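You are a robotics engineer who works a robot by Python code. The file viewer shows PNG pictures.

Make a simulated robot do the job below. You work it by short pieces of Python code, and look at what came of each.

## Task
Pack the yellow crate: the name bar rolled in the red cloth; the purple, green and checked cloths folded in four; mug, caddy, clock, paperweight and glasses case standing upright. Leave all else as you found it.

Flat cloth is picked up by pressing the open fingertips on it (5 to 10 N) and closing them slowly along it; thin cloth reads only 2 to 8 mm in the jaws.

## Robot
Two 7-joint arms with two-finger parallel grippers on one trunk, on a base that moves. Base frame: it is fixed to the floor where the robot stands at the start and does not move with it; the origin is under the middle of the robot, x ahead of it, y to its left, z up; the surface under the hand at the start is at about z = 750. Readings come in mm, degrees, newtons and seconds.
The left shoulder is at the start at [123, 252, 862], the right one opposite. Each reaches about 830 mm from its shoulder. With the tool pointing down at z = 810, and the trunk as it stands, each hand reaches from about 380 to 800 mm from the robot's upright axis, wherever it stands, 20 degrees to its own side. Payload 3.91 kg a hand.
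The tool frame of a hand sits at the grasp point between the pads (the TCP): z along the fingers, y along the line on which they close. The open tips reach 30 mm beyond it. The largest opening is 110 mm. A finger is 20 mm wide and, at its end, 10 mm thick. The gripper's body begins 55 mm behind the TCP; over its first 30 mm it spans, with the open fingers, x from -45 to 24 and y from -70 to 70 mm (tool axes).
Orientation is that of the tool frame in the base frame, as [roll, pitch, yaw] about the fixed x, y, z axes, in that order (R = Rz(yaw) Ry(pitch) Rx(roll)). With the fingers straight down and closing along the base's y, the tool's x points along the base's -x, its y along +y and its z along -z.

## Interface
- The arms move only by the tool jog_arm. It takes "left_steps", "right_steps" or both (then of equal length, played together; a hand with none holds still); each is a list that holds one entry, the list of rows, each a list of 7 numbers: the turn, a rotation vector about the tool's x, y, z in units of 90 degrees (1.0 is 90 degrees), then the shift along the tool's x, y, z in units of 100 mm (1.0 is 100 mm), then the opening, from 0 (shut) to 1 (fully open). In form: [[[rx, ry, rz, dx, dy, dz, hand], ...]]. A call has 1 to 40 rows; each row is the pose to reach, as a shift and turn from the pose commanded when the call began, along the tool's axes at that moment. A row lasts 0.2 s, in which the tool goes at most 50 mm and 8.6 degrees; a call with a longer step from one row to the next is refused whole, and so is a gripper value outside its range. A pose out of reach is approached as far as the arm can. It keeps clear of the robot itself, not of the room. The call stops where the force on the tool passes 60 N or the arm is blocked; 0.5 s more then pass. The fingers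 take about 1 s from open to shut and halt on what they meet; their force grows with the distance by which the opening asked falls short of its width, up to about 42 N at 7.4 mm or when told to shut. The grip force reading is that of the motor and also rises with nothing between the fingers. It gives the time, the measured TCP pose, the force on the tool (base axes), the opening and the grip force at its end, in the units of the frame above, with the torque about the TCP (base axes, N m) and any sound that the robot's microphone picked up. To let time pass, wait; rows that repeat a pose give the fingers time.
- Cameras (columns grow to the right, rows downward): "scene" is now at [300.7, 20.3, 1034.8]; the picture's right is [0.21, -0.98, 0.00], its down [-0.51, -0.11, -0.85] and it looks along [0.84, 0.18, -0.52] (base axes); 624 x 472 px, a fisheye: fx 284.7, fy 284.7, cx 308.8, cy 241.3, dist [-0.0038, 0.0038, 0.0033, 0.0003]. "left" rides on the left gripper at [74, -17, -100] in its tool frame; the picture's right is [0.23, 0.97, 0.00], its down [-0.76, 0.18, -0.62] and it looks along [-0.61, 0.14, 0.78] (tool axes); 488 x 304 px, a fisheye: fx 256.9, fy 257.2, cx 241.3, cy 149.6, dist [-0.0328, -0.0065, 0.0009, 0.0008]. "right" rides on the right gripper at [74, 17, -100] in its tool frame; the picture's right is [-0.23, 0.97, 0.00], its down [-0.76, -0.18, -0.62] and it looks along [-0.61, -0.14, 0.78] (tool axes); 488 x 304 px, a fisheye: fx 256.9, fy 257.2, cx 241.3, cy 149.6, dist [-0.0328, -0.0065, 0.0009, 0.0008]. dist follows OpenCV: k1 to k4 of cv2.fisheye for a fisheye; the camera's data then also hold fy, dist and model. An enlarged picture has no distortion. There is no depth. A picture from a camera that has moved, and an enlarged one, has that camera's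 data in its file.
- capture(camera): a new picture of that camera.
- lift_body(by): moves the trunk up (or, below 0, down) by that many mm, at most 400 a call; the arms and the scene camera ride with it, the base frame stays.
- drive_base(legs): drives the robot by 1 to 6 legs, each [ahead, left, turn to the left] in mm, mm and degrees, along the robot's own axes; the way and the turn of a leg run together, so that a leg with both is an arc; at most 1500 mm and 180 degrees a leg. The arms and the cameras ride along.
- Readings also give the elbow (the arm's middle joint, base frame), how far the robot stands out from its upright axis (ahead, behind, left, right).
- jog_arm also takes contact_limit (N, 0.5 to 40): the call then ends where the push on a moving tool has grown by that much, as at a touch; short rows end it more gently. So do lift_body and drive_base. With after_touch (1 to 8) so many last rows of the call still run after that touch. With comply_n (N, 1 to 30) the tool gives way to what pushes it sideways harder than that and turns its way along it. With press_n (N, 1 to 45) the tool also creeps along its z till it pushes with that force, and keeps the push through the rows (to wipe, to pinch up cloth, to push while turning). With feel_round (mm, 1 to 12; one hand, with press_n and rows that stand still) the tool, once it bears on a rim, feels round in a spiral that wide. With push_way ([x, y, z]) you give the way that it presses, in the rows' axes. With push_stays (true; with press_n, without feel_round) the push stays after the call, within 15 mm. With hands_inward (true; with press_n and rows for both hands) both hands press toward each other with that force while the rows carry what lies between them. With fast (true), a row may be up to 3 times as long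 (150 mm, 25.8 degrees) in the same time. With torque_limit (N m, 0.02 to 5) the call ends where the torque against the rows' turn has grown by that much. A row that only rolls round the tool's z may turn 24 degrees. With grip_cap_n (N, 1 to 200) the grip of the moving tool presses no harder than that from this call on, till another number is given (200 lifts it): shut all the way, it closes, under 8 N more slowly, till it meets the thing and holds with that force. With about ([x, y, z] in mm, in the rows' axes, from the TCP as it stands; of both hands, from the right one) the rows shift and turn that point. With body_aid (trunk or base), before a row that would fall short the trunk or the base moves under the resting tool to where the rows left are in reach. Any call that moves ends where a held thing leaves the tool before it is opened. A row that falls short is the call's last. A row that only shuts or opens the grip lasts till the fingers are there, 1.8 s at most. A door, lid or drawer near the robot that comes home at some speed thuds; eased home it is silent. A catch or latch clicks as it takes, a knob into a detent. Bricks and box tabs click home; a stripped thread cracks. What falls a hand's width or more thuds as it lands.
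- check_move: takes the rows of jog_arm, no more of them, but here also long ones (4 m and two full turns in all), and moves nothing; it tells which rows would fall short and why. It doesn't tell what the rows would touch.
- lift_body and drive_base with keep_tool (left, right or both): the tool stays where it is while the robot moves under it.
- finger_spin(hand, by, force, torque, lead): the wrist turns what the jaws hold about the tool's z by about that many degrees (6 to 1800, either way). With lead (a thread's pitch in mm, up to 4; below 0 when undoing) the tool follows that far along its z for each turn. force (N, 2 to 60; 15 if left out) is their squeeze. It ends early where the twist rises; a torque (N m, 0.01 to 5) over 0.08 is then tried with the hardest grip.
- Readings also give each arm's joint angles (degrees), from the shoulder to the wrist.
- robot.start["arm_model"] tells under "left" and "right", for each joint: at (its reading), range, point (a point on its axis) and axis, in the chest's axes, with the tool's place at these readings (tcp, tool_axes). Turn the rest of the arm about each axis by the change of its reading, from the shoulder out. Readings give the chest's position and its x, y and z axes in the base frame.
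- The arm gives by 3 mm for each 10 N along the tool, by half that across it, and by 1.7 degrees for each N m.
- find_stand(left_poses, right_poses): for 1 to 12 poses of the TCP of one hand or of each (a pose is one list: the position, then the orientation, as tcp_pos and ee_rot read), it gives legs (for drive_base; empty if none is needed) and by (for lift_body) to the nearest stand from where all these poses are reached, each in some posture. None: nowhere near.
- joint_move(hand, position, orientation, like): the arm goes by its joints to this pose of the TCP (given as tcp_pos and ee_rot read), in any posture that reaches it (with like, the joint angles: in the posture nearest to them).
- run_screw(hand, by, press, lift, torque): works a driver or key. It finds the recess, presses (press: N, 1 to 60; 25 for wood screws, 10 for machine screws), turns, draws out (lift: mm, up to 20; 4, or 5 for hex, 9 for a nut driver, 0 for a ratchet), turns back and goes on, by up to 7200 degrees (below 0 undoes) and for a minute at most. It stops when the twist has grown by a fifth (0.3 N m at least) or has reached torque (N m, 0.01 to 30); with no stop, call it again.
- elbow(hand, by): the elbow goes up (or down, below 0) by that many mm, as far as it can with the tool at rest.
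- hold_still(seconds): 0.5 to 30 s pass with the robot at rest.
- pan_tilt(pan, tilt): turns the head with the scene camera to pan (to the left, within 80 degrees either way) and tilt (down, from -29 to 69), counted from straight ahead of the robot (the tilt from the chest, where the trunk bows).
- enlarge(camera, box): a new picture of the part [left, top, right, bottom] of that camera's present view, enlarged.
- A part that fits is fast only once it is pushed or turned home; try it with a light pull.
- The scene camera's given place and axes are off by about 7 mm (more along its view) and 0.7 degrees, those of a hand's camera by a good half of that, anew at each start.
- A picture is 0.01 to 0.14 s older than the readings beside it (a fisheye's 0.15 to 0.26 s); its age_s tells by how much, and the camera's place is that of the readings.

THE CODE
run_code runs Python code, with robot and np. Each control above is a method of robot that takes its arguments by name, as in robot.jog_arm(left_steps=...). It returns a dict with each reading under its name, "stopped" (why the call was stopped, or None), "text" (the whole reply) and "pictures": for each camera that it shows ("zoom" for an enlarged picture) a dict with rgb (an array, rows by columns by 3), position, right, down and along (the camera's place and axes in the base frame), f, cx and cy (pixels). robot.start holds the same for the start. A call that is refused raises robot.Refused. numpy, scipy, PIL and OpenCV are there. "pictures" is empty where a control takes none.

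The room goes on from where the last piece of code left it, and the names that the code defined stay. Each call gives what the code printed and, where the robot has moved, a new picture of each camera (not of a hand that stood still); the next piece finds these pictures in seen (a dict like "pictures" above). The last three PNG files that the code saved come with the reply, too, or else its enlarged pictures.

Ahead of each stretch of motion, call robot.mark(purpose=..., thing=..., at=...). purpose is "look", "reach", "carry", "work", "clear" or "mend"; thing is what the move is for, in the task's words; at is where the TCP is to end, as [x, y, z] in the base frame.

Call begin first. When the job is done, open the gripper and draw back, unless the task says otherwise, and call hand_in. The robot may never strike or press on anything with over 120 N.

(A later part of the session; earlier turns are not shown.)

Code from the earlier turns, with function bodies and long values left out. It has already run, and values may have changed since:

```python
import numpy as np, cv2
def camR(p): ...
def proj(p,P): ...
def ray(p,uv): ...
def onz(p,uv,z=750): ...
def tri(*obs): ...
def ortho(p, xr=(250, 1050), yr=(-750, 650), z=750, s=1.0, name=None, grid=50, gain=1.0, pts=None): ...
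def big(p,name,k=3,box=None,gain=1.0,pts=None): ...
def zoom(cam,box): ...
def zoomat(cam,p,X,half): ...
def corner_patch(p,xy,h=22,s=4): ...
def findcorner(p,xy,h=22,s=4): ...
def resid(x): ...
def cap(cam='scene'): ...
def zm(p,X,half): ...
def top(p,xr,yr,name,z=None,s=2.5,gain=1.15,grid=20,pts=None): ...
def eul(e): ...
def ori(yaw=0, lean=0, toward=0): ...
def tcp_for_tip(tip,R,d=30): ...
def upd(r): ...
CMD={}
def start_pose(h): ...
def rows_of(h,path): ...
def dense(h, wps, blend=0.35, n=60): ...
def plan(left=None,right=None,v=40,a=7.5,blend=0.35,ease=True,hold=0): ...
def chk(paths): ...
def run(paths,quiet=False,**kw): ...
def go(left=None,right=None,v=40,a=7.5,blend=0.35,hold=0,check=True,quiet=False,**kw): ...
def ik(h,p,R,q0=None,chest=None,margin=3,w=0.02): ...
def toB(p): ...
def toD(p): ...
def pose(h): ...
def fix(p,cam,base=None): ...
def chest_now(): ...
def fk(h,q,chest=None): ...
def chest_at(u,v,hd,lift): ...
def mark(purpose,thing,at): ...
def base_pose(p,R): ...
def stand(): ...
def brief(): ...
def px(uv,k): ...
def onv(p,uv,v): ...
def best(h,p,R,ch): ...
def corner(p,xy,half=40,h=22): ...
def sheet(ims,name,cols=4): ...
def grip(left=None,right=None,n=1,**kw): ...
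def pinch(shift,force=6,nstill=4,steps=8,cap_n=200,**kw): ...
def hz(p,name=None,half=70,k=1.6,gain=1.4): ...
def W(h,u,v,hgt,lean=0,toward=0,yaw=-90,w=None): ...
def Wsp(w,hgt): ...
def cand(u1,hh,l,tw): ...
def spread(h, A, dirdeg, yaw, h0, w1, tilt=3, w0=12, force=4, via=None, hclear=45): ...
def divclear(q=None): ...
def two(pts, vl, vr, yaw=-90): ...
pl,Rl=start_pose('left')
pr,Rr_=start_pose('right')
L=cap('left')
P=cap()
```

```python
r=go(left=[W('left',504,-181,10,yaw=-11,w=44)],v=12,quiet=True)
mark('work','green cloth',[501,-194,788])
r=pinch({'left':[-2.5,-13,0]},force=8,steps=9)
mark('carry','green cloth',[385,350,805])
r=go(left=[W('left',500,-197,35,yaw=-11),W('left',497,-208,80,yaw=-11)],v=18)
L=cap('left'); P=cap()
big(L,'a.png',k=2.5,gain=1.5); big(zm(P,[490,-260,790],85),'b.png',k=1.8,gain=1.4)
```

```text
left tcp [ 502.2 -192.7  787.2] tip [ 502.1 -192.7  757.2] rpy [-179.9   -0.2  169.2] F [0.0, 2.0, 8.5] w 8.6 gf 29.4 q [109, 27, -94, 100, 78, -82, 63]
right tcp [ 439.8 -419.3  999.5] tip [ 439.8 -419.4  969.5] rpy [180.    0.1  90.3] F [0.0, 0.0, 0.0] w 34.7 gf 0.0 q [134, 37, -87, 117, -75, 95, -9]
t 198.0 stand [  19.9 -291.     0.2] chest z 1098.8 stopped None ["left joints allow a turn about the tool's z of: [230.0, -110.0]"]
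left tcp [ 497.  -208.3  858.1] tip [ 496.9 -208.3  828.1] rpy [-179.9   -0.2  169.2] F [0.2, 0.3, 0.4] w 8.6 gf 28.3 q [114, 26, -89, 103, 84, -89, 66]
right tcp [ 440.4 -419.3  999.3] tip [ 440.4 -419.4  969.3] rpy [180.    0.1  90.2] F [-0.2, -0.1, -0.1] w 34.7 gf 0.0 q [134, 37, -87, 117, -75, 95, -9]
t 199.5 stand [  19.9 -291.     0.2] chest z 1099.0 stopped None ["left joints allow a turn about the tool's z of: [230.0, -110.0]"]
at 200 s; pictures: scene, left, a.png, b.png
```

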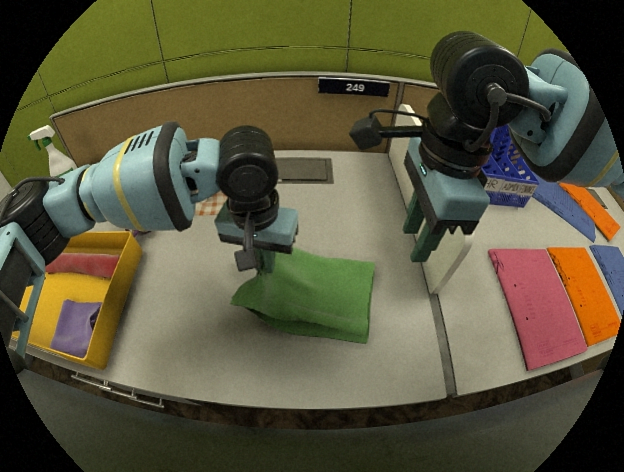

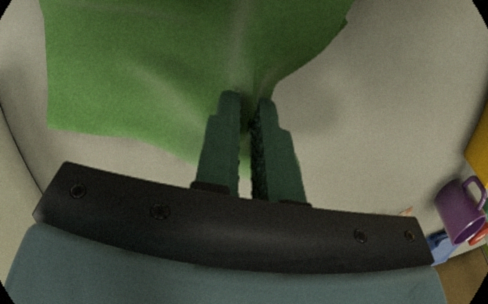

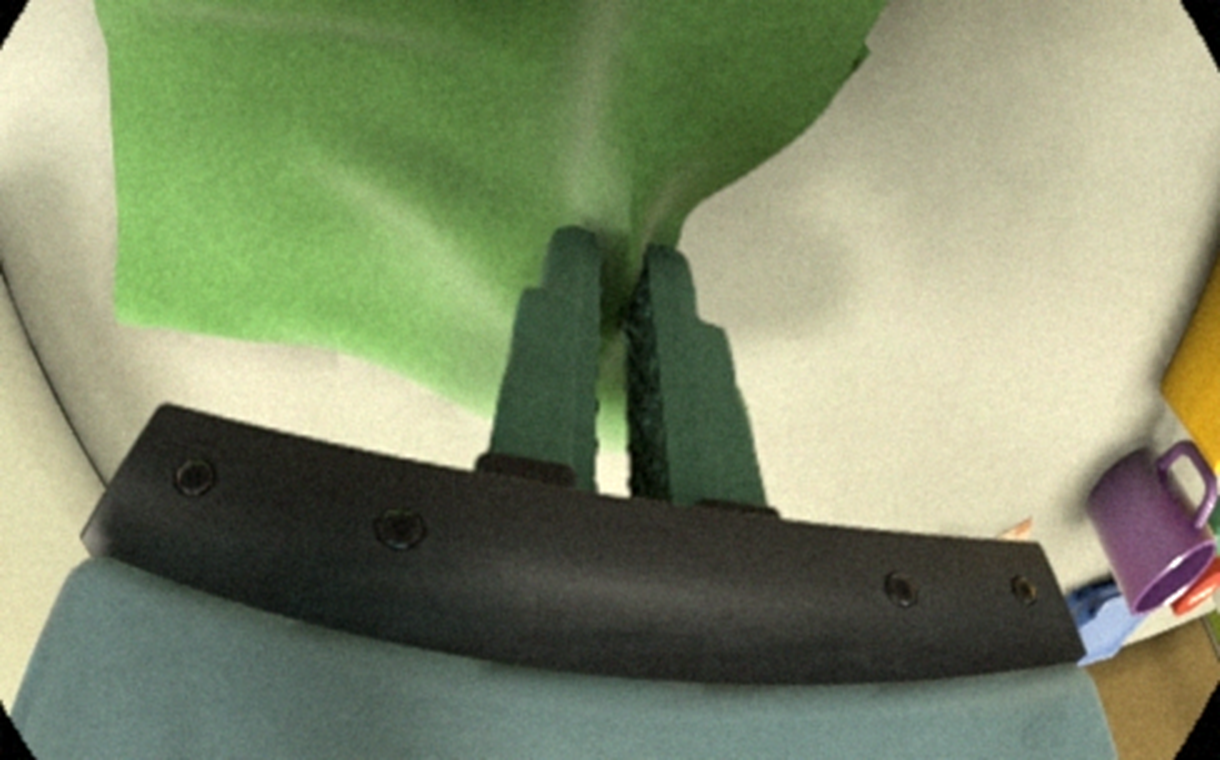

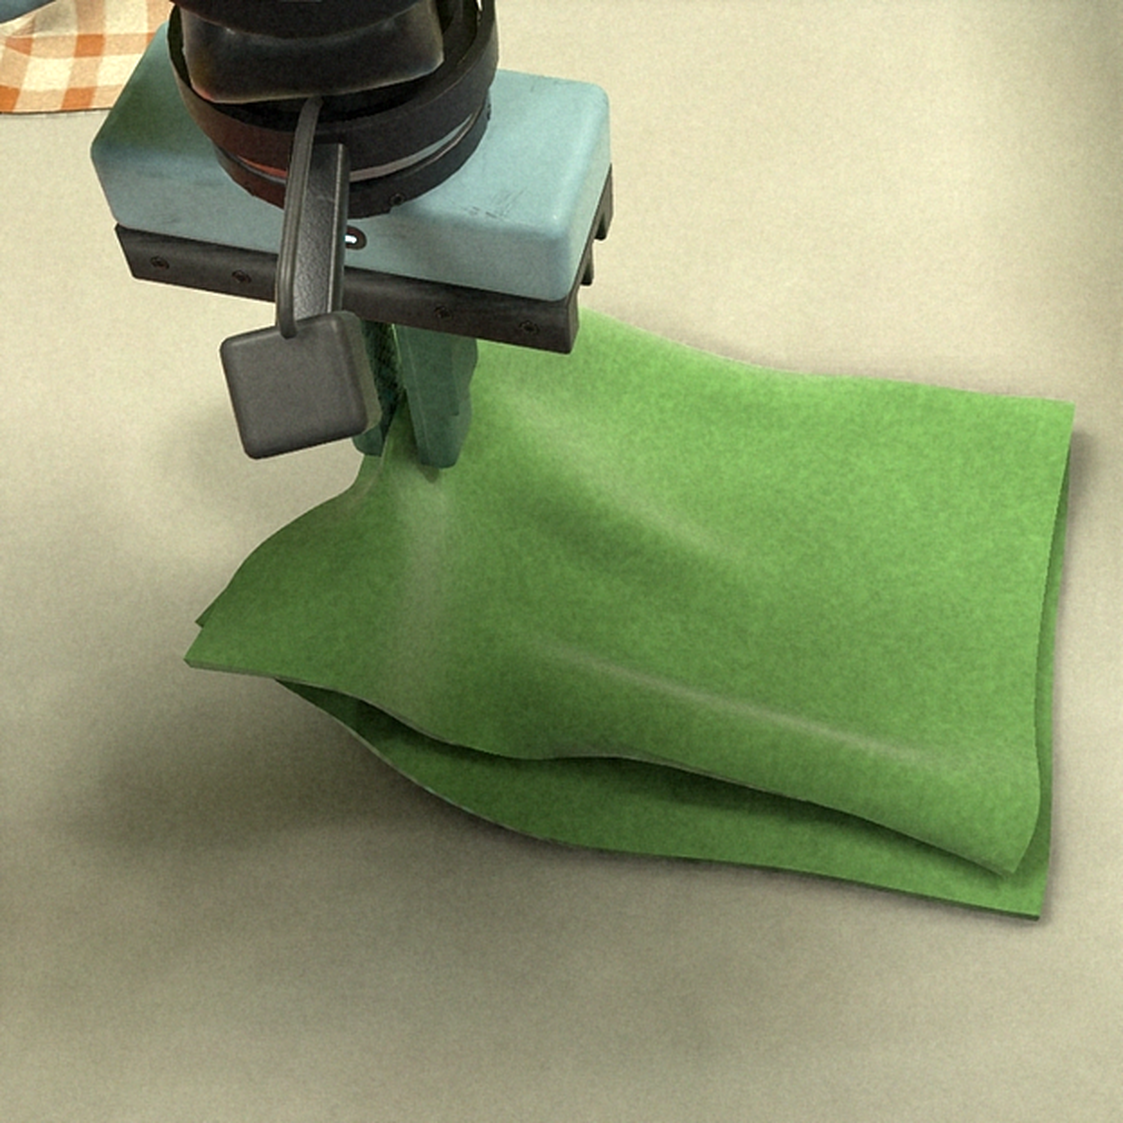

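```python
r=go(left=[W('left',490,-215,160,yaw=-9),W('left',478,-190,260,yaw=-5),W('left',462,-120,322,yaw=0)],v=35,quiet=True)
r=upd(robot.drive_base(legs=[[-15,200,0]])); CMD.clear(); brief()
r=upd(robot.pan_tilt(pan=22,tilt=52))
L=cap('left'); P=cap()
big(L,'a.png',k=2.5,gain=1.3); big(zm(P,[450,80,930],110),'b.png',k=1.8,gain=1.4)
```

```text
left tcp [ 446.2   74.8 1099.8] tip [ 446.1   74.7 1069.8] rpy [-179.9   -0.2  179.7] F [0.2, -0.1, -0.2] w 8.6 gf 27.9 q [143, 39, -82, 106, 114, -105, 72]
right tcp [ 423.8 -223.7  999.2] tip [ 423.8 -223.7  969.2] rpy [-179.9    0.1   90. ] F [0.0, 0.1, 0.2] w 34.7 gf 0.1 q [134, 37, -87, 117, -75, 95, -9]
t 206.9 stand [  2.7 -91.3   0. ] chest z 1099.3 stopped None []
at 209 s; pictures: scene, right, left, a.png, b.png
```

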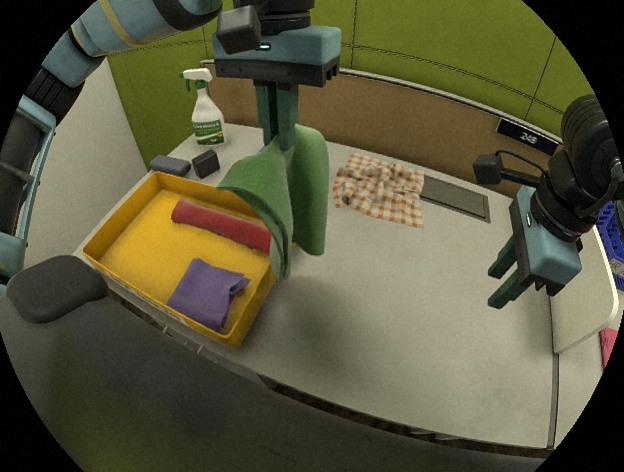

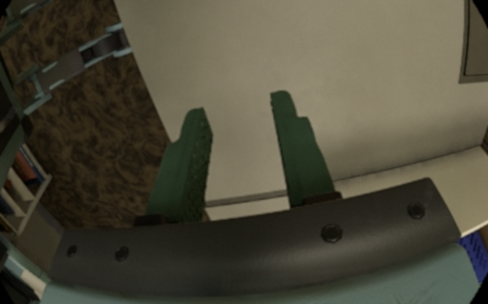

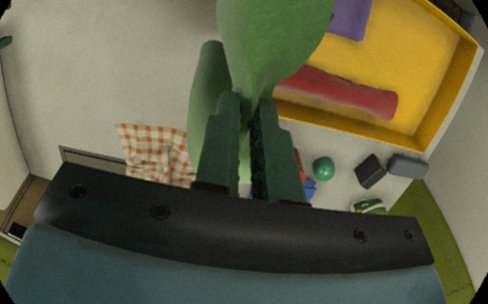

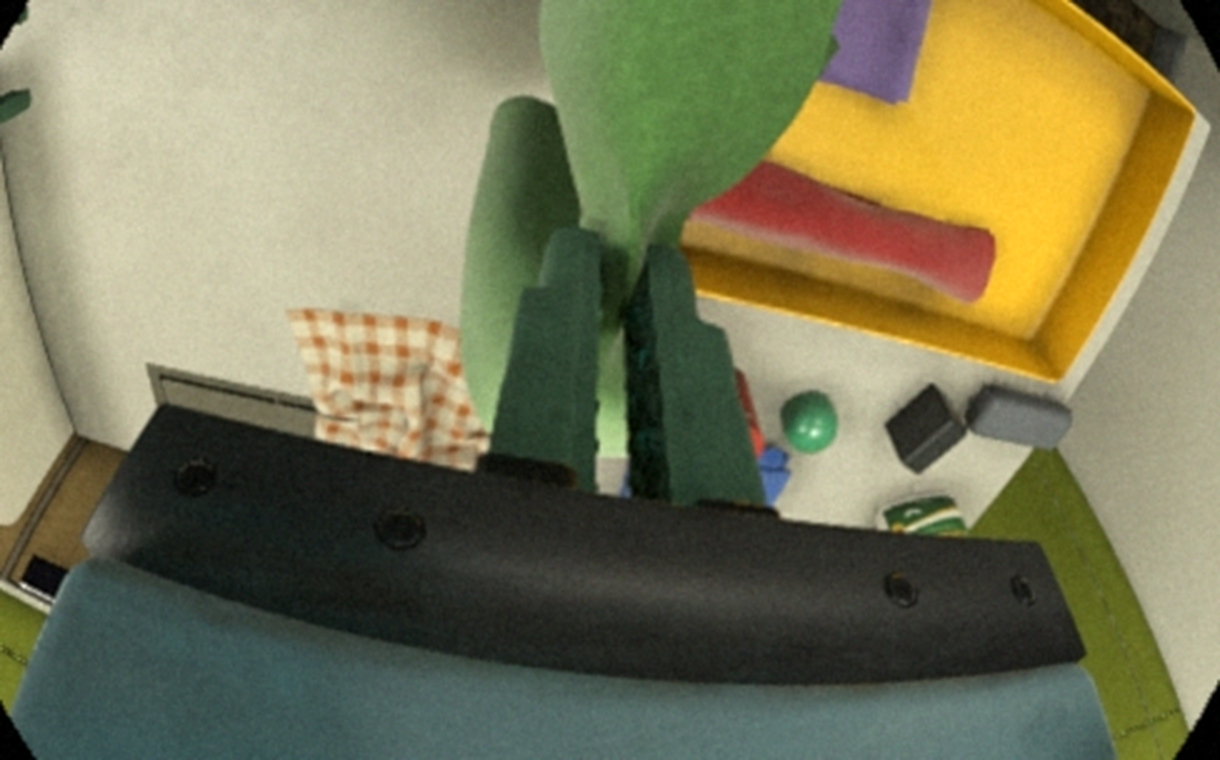

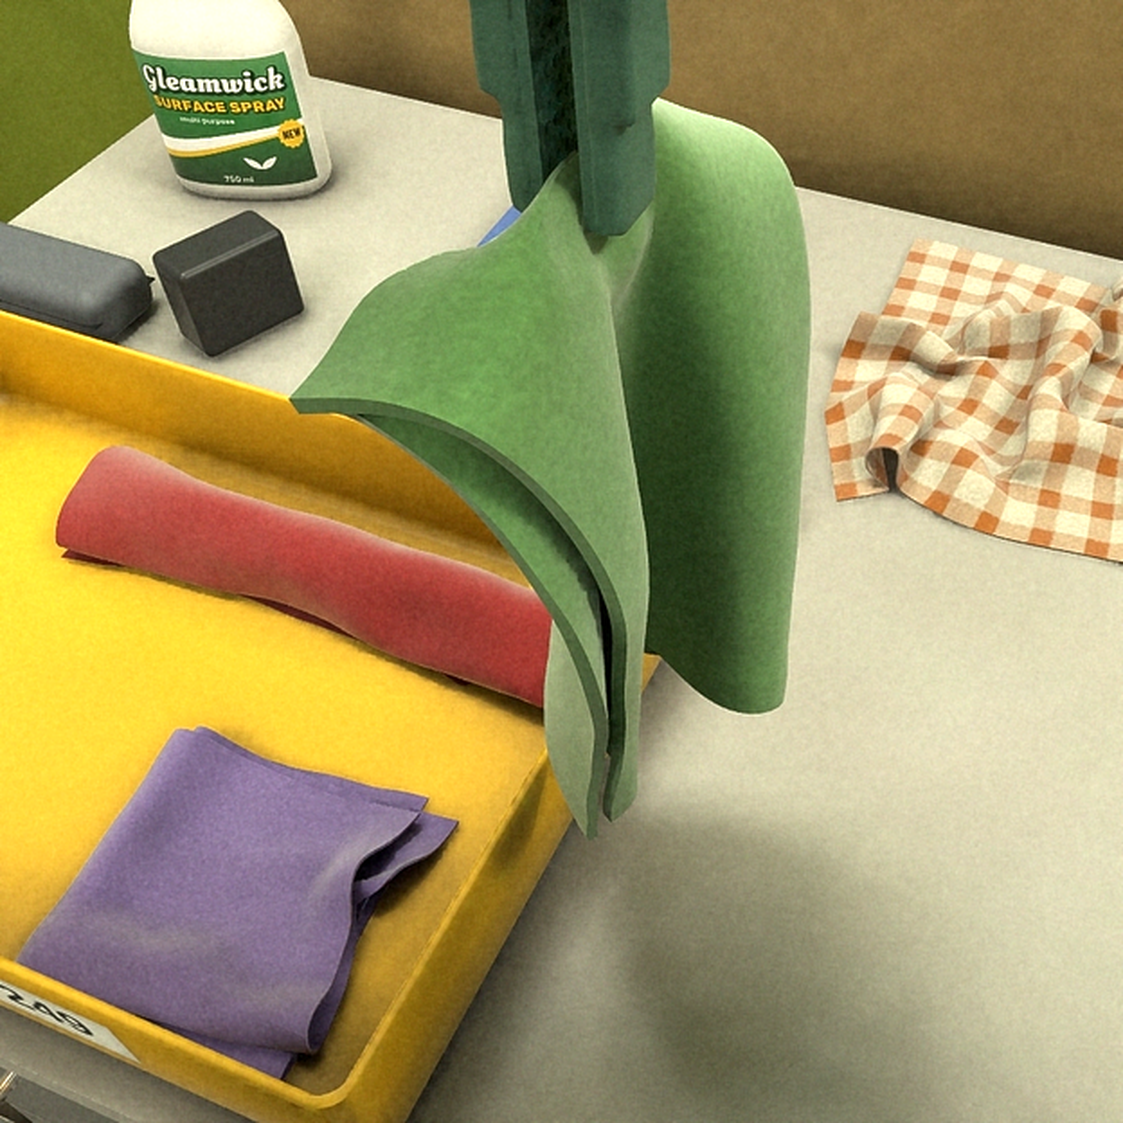

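```python
r=go(left=[W('left',440,190,320,4,180,yaw=0),W('left',410,310,312,4,180,yaw=0),W('left',390,335,285,2,180,yaw=0),W('left',388,335,252,yaw=0)],v=30,hold=1)
L=cap('left'); P=cap()
big(L,'a.png',k=2.5,gain=1.3); big(zm(P,[390,320,860],85),'b.png',k=1.8,gain=1.4)
```

```text
left tcp [ 387.4  335.3 1032.6] tip [ 387.5  335.4 1002.6] rpy [179.8   0.2 179.9] F [0.0, 0.2, 0.1] w 8.6 gf 28.0 q [139, 83, -86, 118, 103, -109, 38]
right tcp [ 423.3 -223.   999.3] tip [ 423.3 -223.1  969.3] rpy [180.    0.1  90. ] F [-0.1, 0.0, 0.0] w 34.7 gf 0.0 q [134, 37, -87, 117, -75, 95, -9]
t 213.6 stand [  2.6 -90.9   0. ] chest z 1099.5 stopped None ["left joints allow a turn about the tool's z of: [210.0, -130.0]"]
at 214 s; pictures: scene, left, a.png, b.png
```

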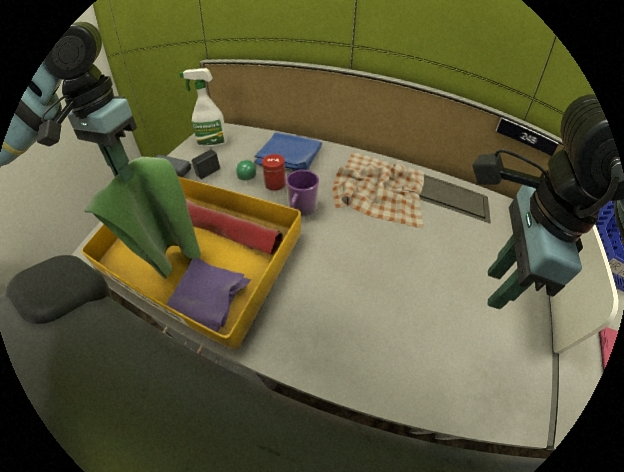

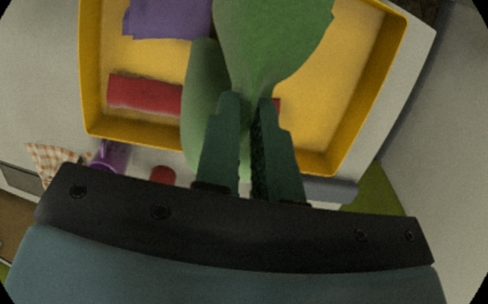

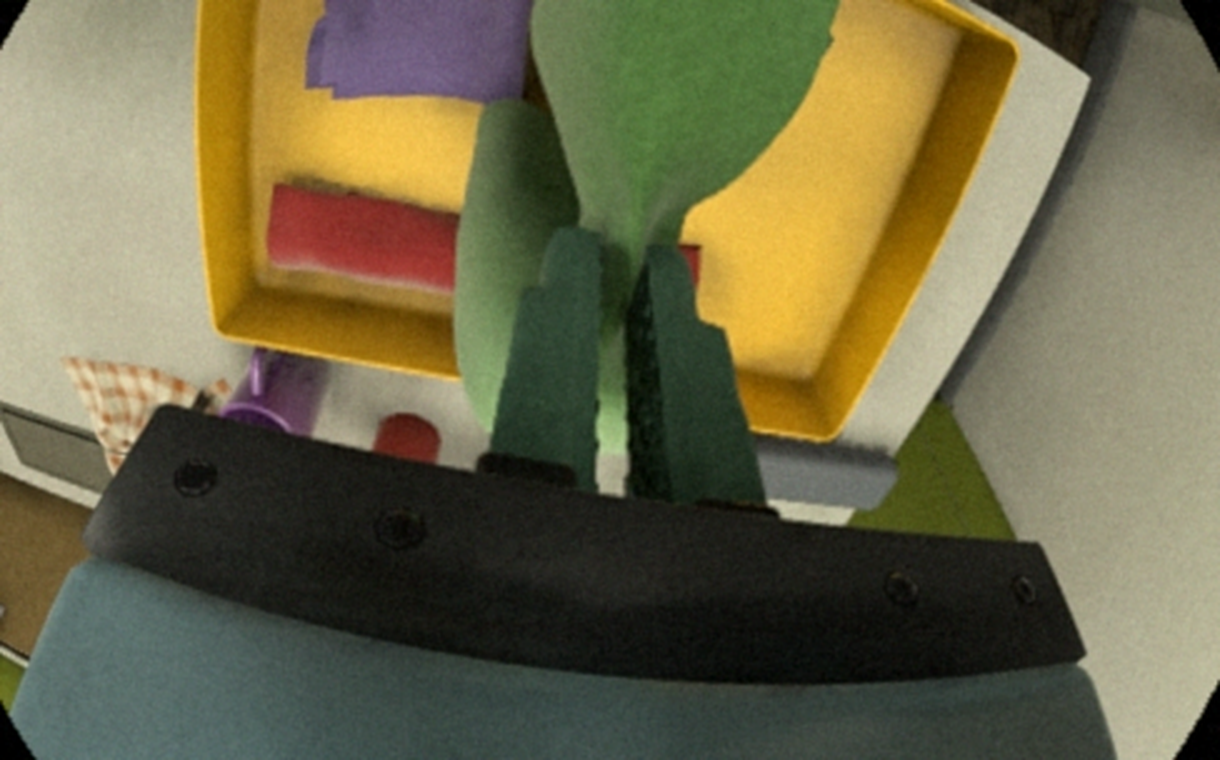

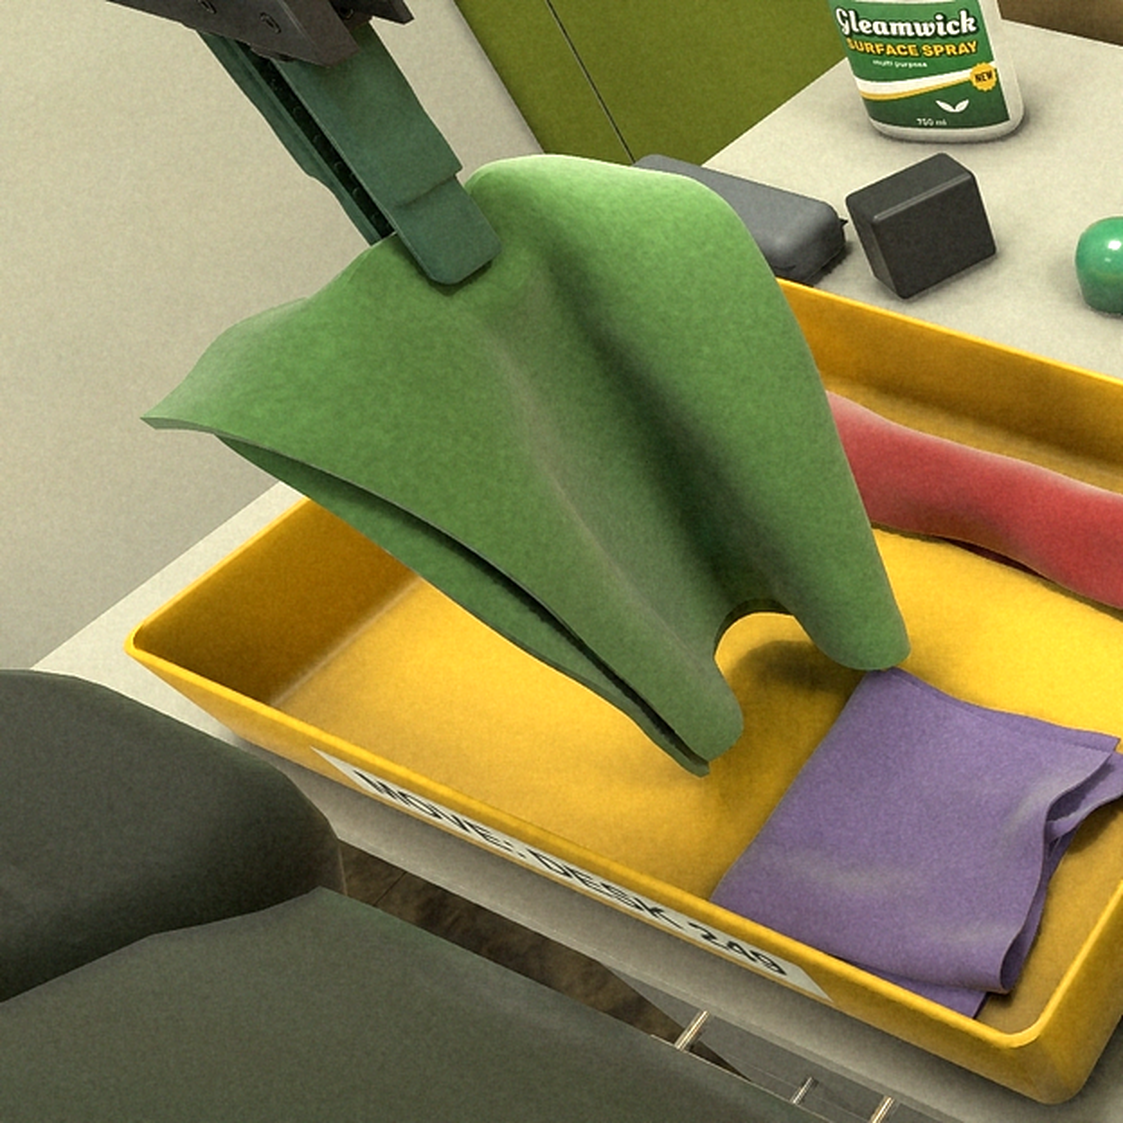

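```python
import inspect
print(brief())
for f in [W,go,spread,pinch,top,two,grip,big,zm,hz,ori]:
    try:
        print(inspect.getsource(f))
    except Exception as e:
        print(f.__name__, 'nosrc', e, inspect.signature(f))
P=cap('scene'); L=cap('left')
big(P,'a.png'); big(L,'b.png')
```

```text
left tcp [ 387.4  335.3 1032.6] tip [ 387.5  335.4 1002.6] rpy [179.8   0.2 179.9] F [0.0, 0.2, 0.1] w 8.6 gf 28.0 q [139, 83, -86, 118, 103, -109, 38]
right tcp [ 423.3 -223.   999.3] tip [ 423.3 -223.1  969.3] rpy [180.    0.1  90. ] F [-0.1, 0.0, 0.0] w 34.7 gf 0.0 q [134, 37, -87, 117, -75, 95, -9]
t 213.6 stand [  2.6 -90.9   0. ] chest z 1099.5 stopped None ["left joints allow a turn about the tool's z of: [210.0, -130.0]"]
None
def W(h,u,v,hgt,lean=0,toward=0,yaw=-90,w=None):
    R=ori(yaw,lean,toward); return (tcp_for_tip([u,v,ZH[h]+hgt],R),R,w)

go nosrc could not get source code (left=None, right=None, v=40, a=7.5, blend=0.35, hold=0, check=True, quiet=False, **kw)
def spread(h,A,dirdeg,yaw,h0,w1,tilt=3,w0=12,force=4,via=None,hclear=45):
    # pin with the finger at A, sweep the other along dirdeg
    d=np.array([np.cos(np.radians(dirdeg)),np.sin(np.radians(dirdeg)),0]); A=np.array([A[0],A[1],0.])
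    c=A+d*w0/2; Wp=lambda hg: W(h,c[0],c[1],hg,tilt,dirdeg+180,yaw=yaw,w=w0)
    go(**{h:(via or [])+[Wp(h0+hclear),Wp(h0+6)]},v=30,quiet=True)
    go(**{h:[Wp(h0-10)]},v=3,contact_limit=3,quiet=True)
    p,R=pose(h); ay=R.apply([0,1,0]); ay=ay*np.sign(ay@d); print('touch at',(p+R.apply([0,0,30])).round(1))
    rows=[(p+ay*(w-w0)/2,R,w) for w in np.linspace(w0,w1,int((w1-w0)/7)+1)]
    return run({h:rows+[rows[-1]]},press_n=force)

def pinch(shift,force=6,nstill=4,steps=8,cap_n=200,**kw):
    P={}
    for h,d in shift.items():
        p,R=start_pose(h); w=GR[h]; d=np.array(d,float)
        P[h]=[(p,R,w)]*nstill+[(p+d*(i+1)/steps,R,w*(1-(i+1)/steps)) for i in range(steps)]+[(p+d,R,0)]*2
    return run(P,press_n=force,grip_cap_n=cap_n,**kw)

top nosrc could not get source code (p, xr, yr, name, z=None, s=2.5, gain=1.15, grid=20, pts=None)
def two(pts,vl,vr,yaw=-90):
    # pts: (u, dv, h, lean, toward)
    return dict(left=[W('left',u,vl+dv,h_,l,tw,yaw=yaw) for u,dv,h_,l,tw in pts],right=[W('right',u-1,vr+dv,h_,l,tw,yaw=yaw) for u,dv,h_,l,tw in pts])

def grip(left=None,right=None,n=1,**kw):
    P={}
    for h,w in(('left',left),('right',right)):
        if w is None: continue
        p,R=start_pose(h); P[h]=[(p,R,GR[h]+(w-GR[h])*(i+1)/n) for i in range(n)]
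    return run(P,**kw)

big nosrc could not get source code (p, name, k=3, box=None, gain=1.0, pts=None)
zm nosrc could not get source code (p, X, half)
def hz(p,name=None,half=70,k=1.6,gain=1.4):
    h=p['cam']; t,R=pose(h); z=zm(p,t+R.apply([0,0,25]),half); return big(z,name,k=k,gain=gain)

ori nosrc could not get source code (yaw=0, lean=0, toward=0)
at 218 s; pictures: a.png, b.png
```

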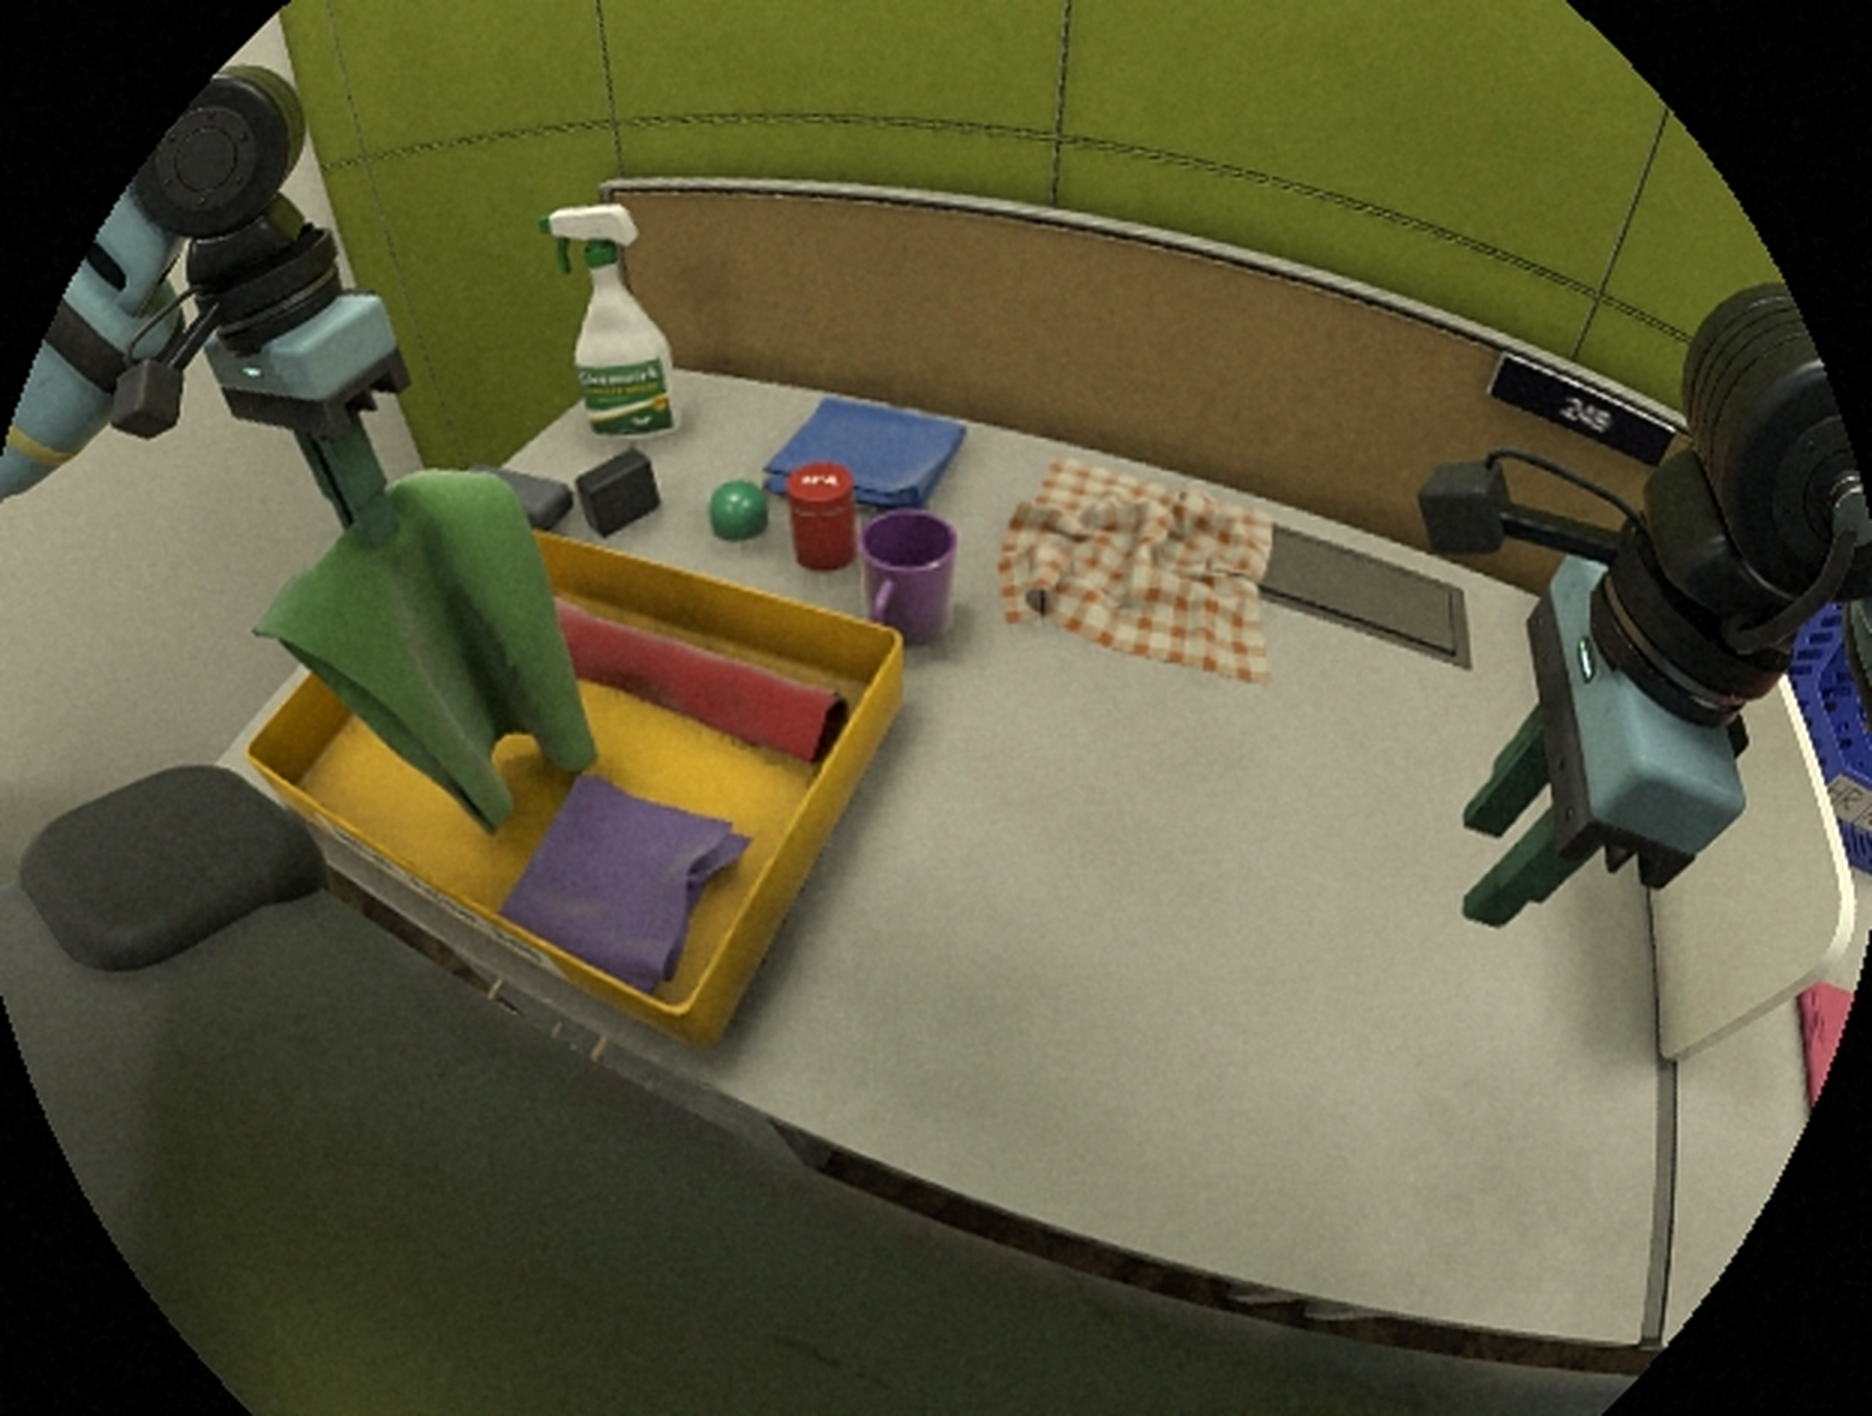

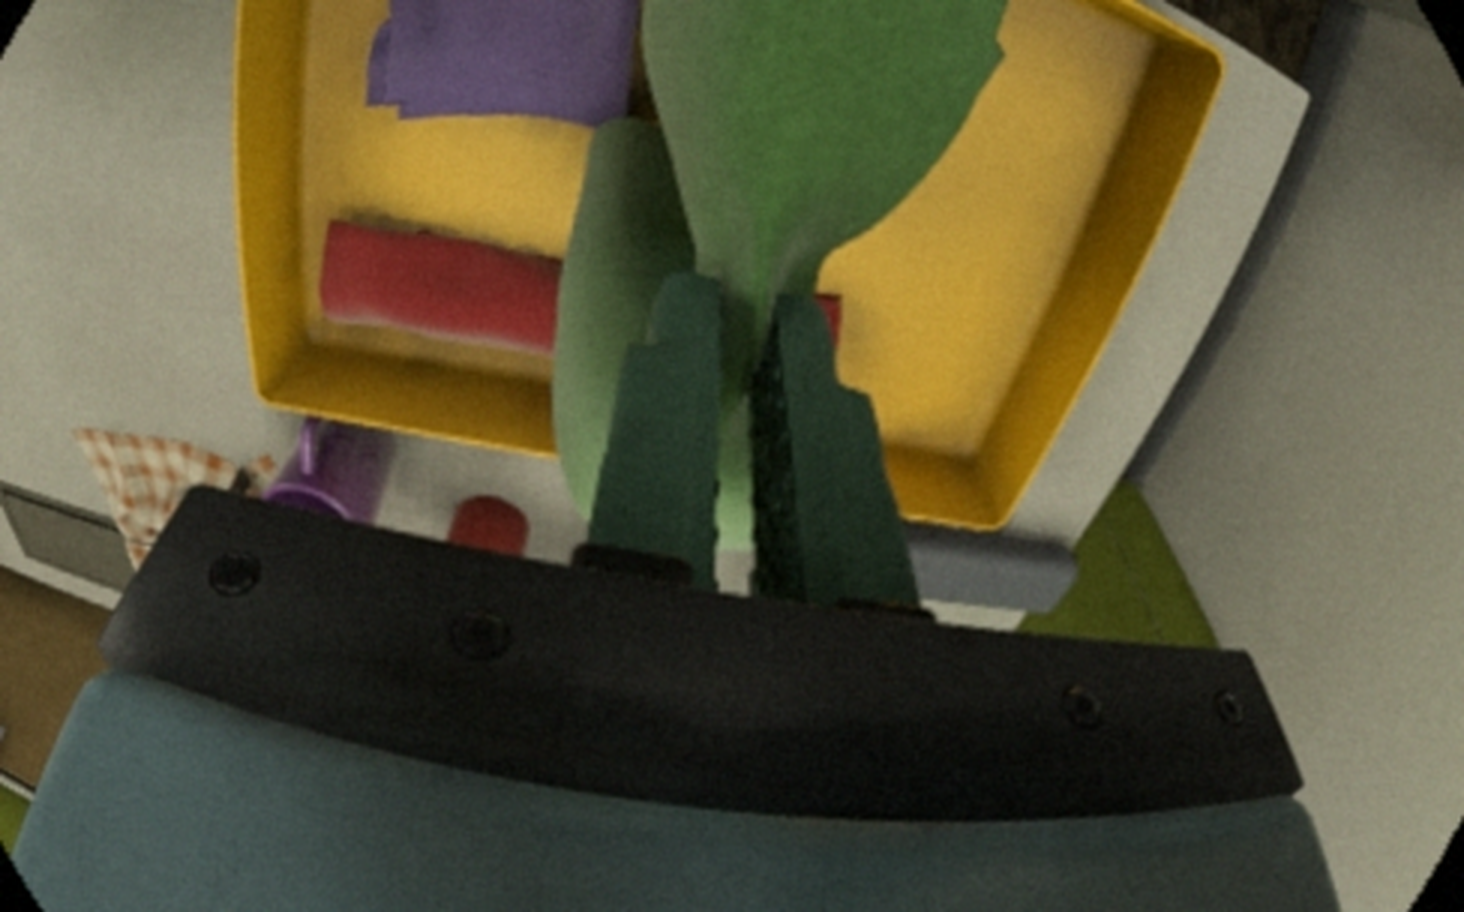

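```python
z=zm(P,[390,330,830],130); big(z,'a.png',k=2,gain=1.3)
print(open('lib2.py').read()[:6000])
```

```text
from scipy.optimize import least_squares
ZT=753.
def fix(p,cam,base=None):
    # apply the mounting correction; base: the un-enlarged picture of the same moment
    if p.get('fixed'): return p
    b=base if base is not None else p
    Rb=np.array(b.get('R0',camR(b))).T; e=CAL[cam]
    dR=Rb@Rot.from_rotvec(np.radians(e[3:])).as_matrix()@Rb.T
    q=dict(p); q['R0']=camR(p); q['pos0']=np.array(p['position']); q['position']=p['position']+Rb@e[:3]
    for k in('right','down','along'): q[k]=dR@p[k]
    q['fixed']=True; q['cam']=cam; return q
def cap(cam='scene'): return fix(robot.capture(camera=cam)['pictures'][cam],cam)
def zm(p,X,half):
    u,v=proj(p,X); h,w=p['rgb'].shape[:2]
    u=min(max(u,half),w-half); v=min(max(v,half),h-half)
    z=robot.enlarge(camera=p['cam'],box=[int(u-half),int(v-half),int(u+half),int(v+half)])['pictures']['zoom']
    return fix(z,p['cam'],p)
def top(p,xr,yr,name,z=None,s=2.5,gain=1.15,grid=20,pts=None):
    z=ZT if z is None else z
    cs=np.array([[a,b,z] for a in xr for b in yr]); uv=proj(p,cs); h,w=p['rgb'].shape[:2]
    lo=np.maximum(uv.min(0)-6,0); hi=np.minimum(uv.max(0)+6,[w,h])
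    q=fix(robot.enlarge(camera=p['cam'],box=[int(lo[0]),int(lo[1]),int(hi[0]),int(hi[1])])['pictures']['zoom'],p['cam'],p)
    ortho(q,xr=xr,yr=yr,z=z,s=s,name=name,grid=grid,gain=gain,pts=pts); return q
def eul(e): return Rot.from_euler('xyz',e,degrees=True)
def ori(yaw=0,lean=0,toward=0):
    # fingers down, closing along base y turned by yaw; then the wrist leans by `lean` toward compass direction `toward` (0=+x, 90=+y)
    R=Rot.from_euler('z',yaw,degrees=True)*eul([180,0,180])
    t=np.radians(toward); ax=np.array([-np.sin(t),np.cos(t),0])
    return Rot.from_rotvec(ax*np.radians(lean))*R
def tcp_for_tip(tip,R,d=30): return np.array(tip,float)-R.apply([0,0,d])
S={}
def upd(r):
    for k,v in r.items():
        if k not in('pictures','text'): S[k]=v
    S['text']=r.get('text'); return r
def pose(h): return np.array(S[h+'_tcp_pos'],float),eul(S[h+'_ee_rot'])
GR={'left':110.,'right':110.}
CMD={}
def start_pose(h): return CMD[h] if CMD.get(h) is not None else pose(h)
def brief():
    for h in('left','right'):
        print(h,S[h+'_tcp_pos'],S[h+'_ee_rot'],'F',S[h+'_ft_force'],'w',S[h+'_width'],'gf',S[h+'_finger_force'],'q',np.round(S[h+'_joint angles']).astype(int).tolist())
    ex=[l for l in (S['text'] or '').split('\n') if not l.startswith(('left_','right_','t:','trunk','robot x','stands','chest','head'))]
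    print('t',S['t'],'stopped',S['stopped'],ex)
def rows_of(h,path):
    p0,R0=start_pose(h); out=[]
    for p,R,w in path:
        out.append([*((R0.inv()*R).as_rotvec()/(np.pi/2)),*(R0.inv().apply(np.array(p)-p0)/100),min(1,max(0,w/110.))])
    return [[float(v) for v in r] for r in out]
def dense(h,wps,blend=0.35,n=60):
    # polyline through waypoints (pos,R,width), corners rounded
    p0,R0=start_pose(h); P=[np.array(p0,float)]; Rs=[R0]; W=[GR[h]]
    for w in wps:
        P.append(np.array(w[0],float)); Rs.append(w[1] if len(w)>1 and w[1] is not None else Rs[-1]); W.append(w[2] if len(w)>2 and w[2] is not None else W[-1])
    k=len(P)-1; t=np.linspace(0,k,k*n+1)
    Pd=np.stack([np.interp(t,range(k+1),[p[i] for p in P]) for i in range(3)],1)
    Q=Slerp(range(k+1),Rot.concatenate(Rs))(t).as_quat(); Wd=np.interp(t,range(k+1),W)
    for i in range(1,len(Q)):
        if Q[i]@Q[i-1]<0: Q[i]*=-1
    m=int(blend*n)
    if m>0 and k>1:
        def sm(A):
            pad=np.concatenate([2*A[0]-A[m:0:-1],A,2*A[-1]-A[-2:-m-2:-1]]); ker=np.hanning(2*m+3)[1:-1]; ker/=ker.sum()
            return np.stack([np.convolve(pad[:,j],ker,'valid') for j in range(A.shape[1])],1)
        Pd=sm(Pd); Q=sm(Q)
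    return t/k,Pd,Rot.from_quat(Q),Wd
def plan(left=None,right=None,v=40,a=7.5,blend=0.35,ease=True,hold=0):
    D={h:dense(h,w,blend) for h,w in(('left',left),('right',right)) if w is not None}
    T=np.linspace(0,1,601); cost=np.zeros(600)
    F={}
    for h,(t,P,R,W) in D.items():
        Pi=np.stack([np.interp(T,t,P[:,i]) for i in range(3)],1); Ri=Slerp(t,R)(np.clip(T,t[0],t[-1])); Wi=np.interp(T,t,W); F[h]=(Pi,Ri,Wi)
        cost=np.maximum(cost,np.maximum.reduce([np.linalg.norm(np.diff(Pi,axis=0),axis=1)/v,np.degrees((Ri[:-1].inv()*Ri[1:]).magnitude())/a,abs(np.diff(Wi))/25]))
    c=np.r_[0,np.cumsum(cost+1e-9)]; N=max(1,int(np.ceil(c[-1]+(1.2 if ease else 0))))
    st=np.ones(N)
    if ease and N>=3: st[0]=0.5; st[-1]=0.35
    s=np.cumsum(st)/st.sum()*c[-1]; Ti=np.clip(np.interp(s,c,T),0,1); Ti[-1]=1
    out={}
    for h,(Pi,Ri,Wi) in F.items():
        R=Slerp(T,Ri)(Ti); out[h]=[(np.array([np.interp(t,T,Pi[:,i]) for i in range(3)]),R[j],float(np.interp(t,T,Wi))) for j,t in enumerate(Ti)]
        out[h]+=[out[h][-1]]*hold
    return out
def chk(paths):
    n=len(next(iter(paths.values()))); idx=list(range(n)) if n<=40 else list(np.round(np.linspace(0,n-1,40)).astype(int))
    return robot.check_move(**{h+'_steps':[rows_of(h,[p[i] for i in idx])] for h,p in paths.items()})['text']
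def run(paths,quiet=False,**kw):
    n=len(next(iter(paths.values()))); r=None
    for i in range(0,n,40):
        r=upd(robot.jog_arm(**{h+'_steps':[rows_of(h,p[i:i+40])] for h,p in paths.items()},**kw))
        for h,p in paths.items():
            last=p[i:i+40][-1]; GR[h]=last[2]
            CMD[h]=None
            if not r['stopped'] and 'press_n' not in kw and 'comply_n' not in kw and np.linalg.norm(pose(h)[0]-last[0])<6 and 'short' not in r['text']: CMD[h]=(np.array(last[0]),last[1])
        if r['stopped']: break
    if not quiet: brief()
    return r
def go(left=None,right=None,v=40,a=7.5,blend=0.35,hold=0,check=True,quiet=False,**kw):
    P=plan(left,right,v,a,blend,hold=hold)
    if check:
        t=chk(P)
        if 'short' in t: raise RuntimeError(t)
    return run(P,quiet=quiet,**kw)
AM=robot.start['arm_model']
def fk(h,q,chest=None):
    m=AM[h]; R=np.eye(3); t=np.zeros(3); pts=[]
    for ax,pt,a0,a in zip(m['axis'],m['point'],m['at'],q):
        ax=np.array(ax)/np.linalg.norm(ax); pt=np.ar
at 219 s; pictures: a.png
```

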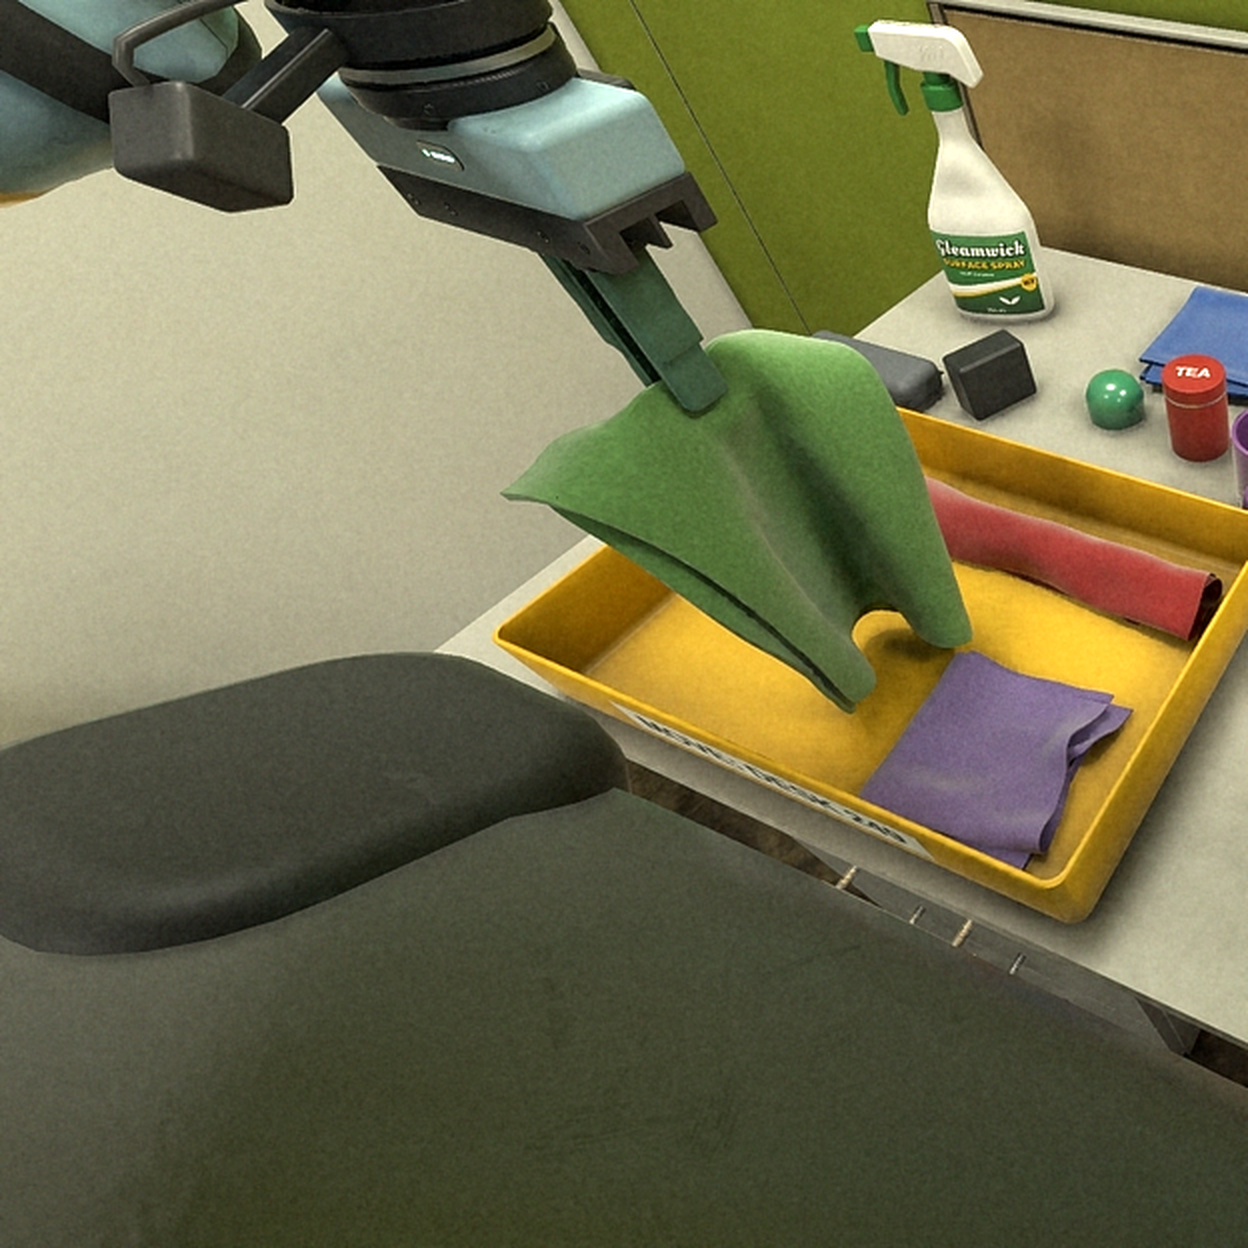

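```python
mark('work','green cloth',W('left',388,450,140,yaw=0)[0])
pts=[(340,234),(341,222),(364,212),(394,196),(424,168),(450,140)]
go(left=[W('left',388,v_,h_,yaw=0) for v_,h_ in pts],v=16)
P=cap('scene'); L=cap('left')
z=zm(P,[390,390,800],100); big(z,'a.png',k=2,gain=1.3); big(L,'b.png')
top(L,(270,590),(200,560),'c.png',z=757)
```

```text
left tcp [387.7 449.9 920.2] tip [387.6 449.9 890.2] rpy [179.9  -0.2 180. ] F [0.1, 0.2, 0.2] w 8.6 gf 28.2 q [126, 93, -91, 108, 91, -94, 14]
right tcp [ 423.3 -223.   999.3] tip [ 423.3 -223.1  969.3] rpy [180.    0.1  90. ] F [0.0, 0.0, 0.0] w 34.7 gf 0.1 q [134, 37, -87, 117, -75, 95, -9]
t 221.6 stand [  2.6 -90.9   0. ] chest z 1099.5 stopped None ["left joints allow a turn about the tool's z of: [180.0, -150.0]"]
at 222 s; pictures: scene, left, a.png, b.png, c.png
```

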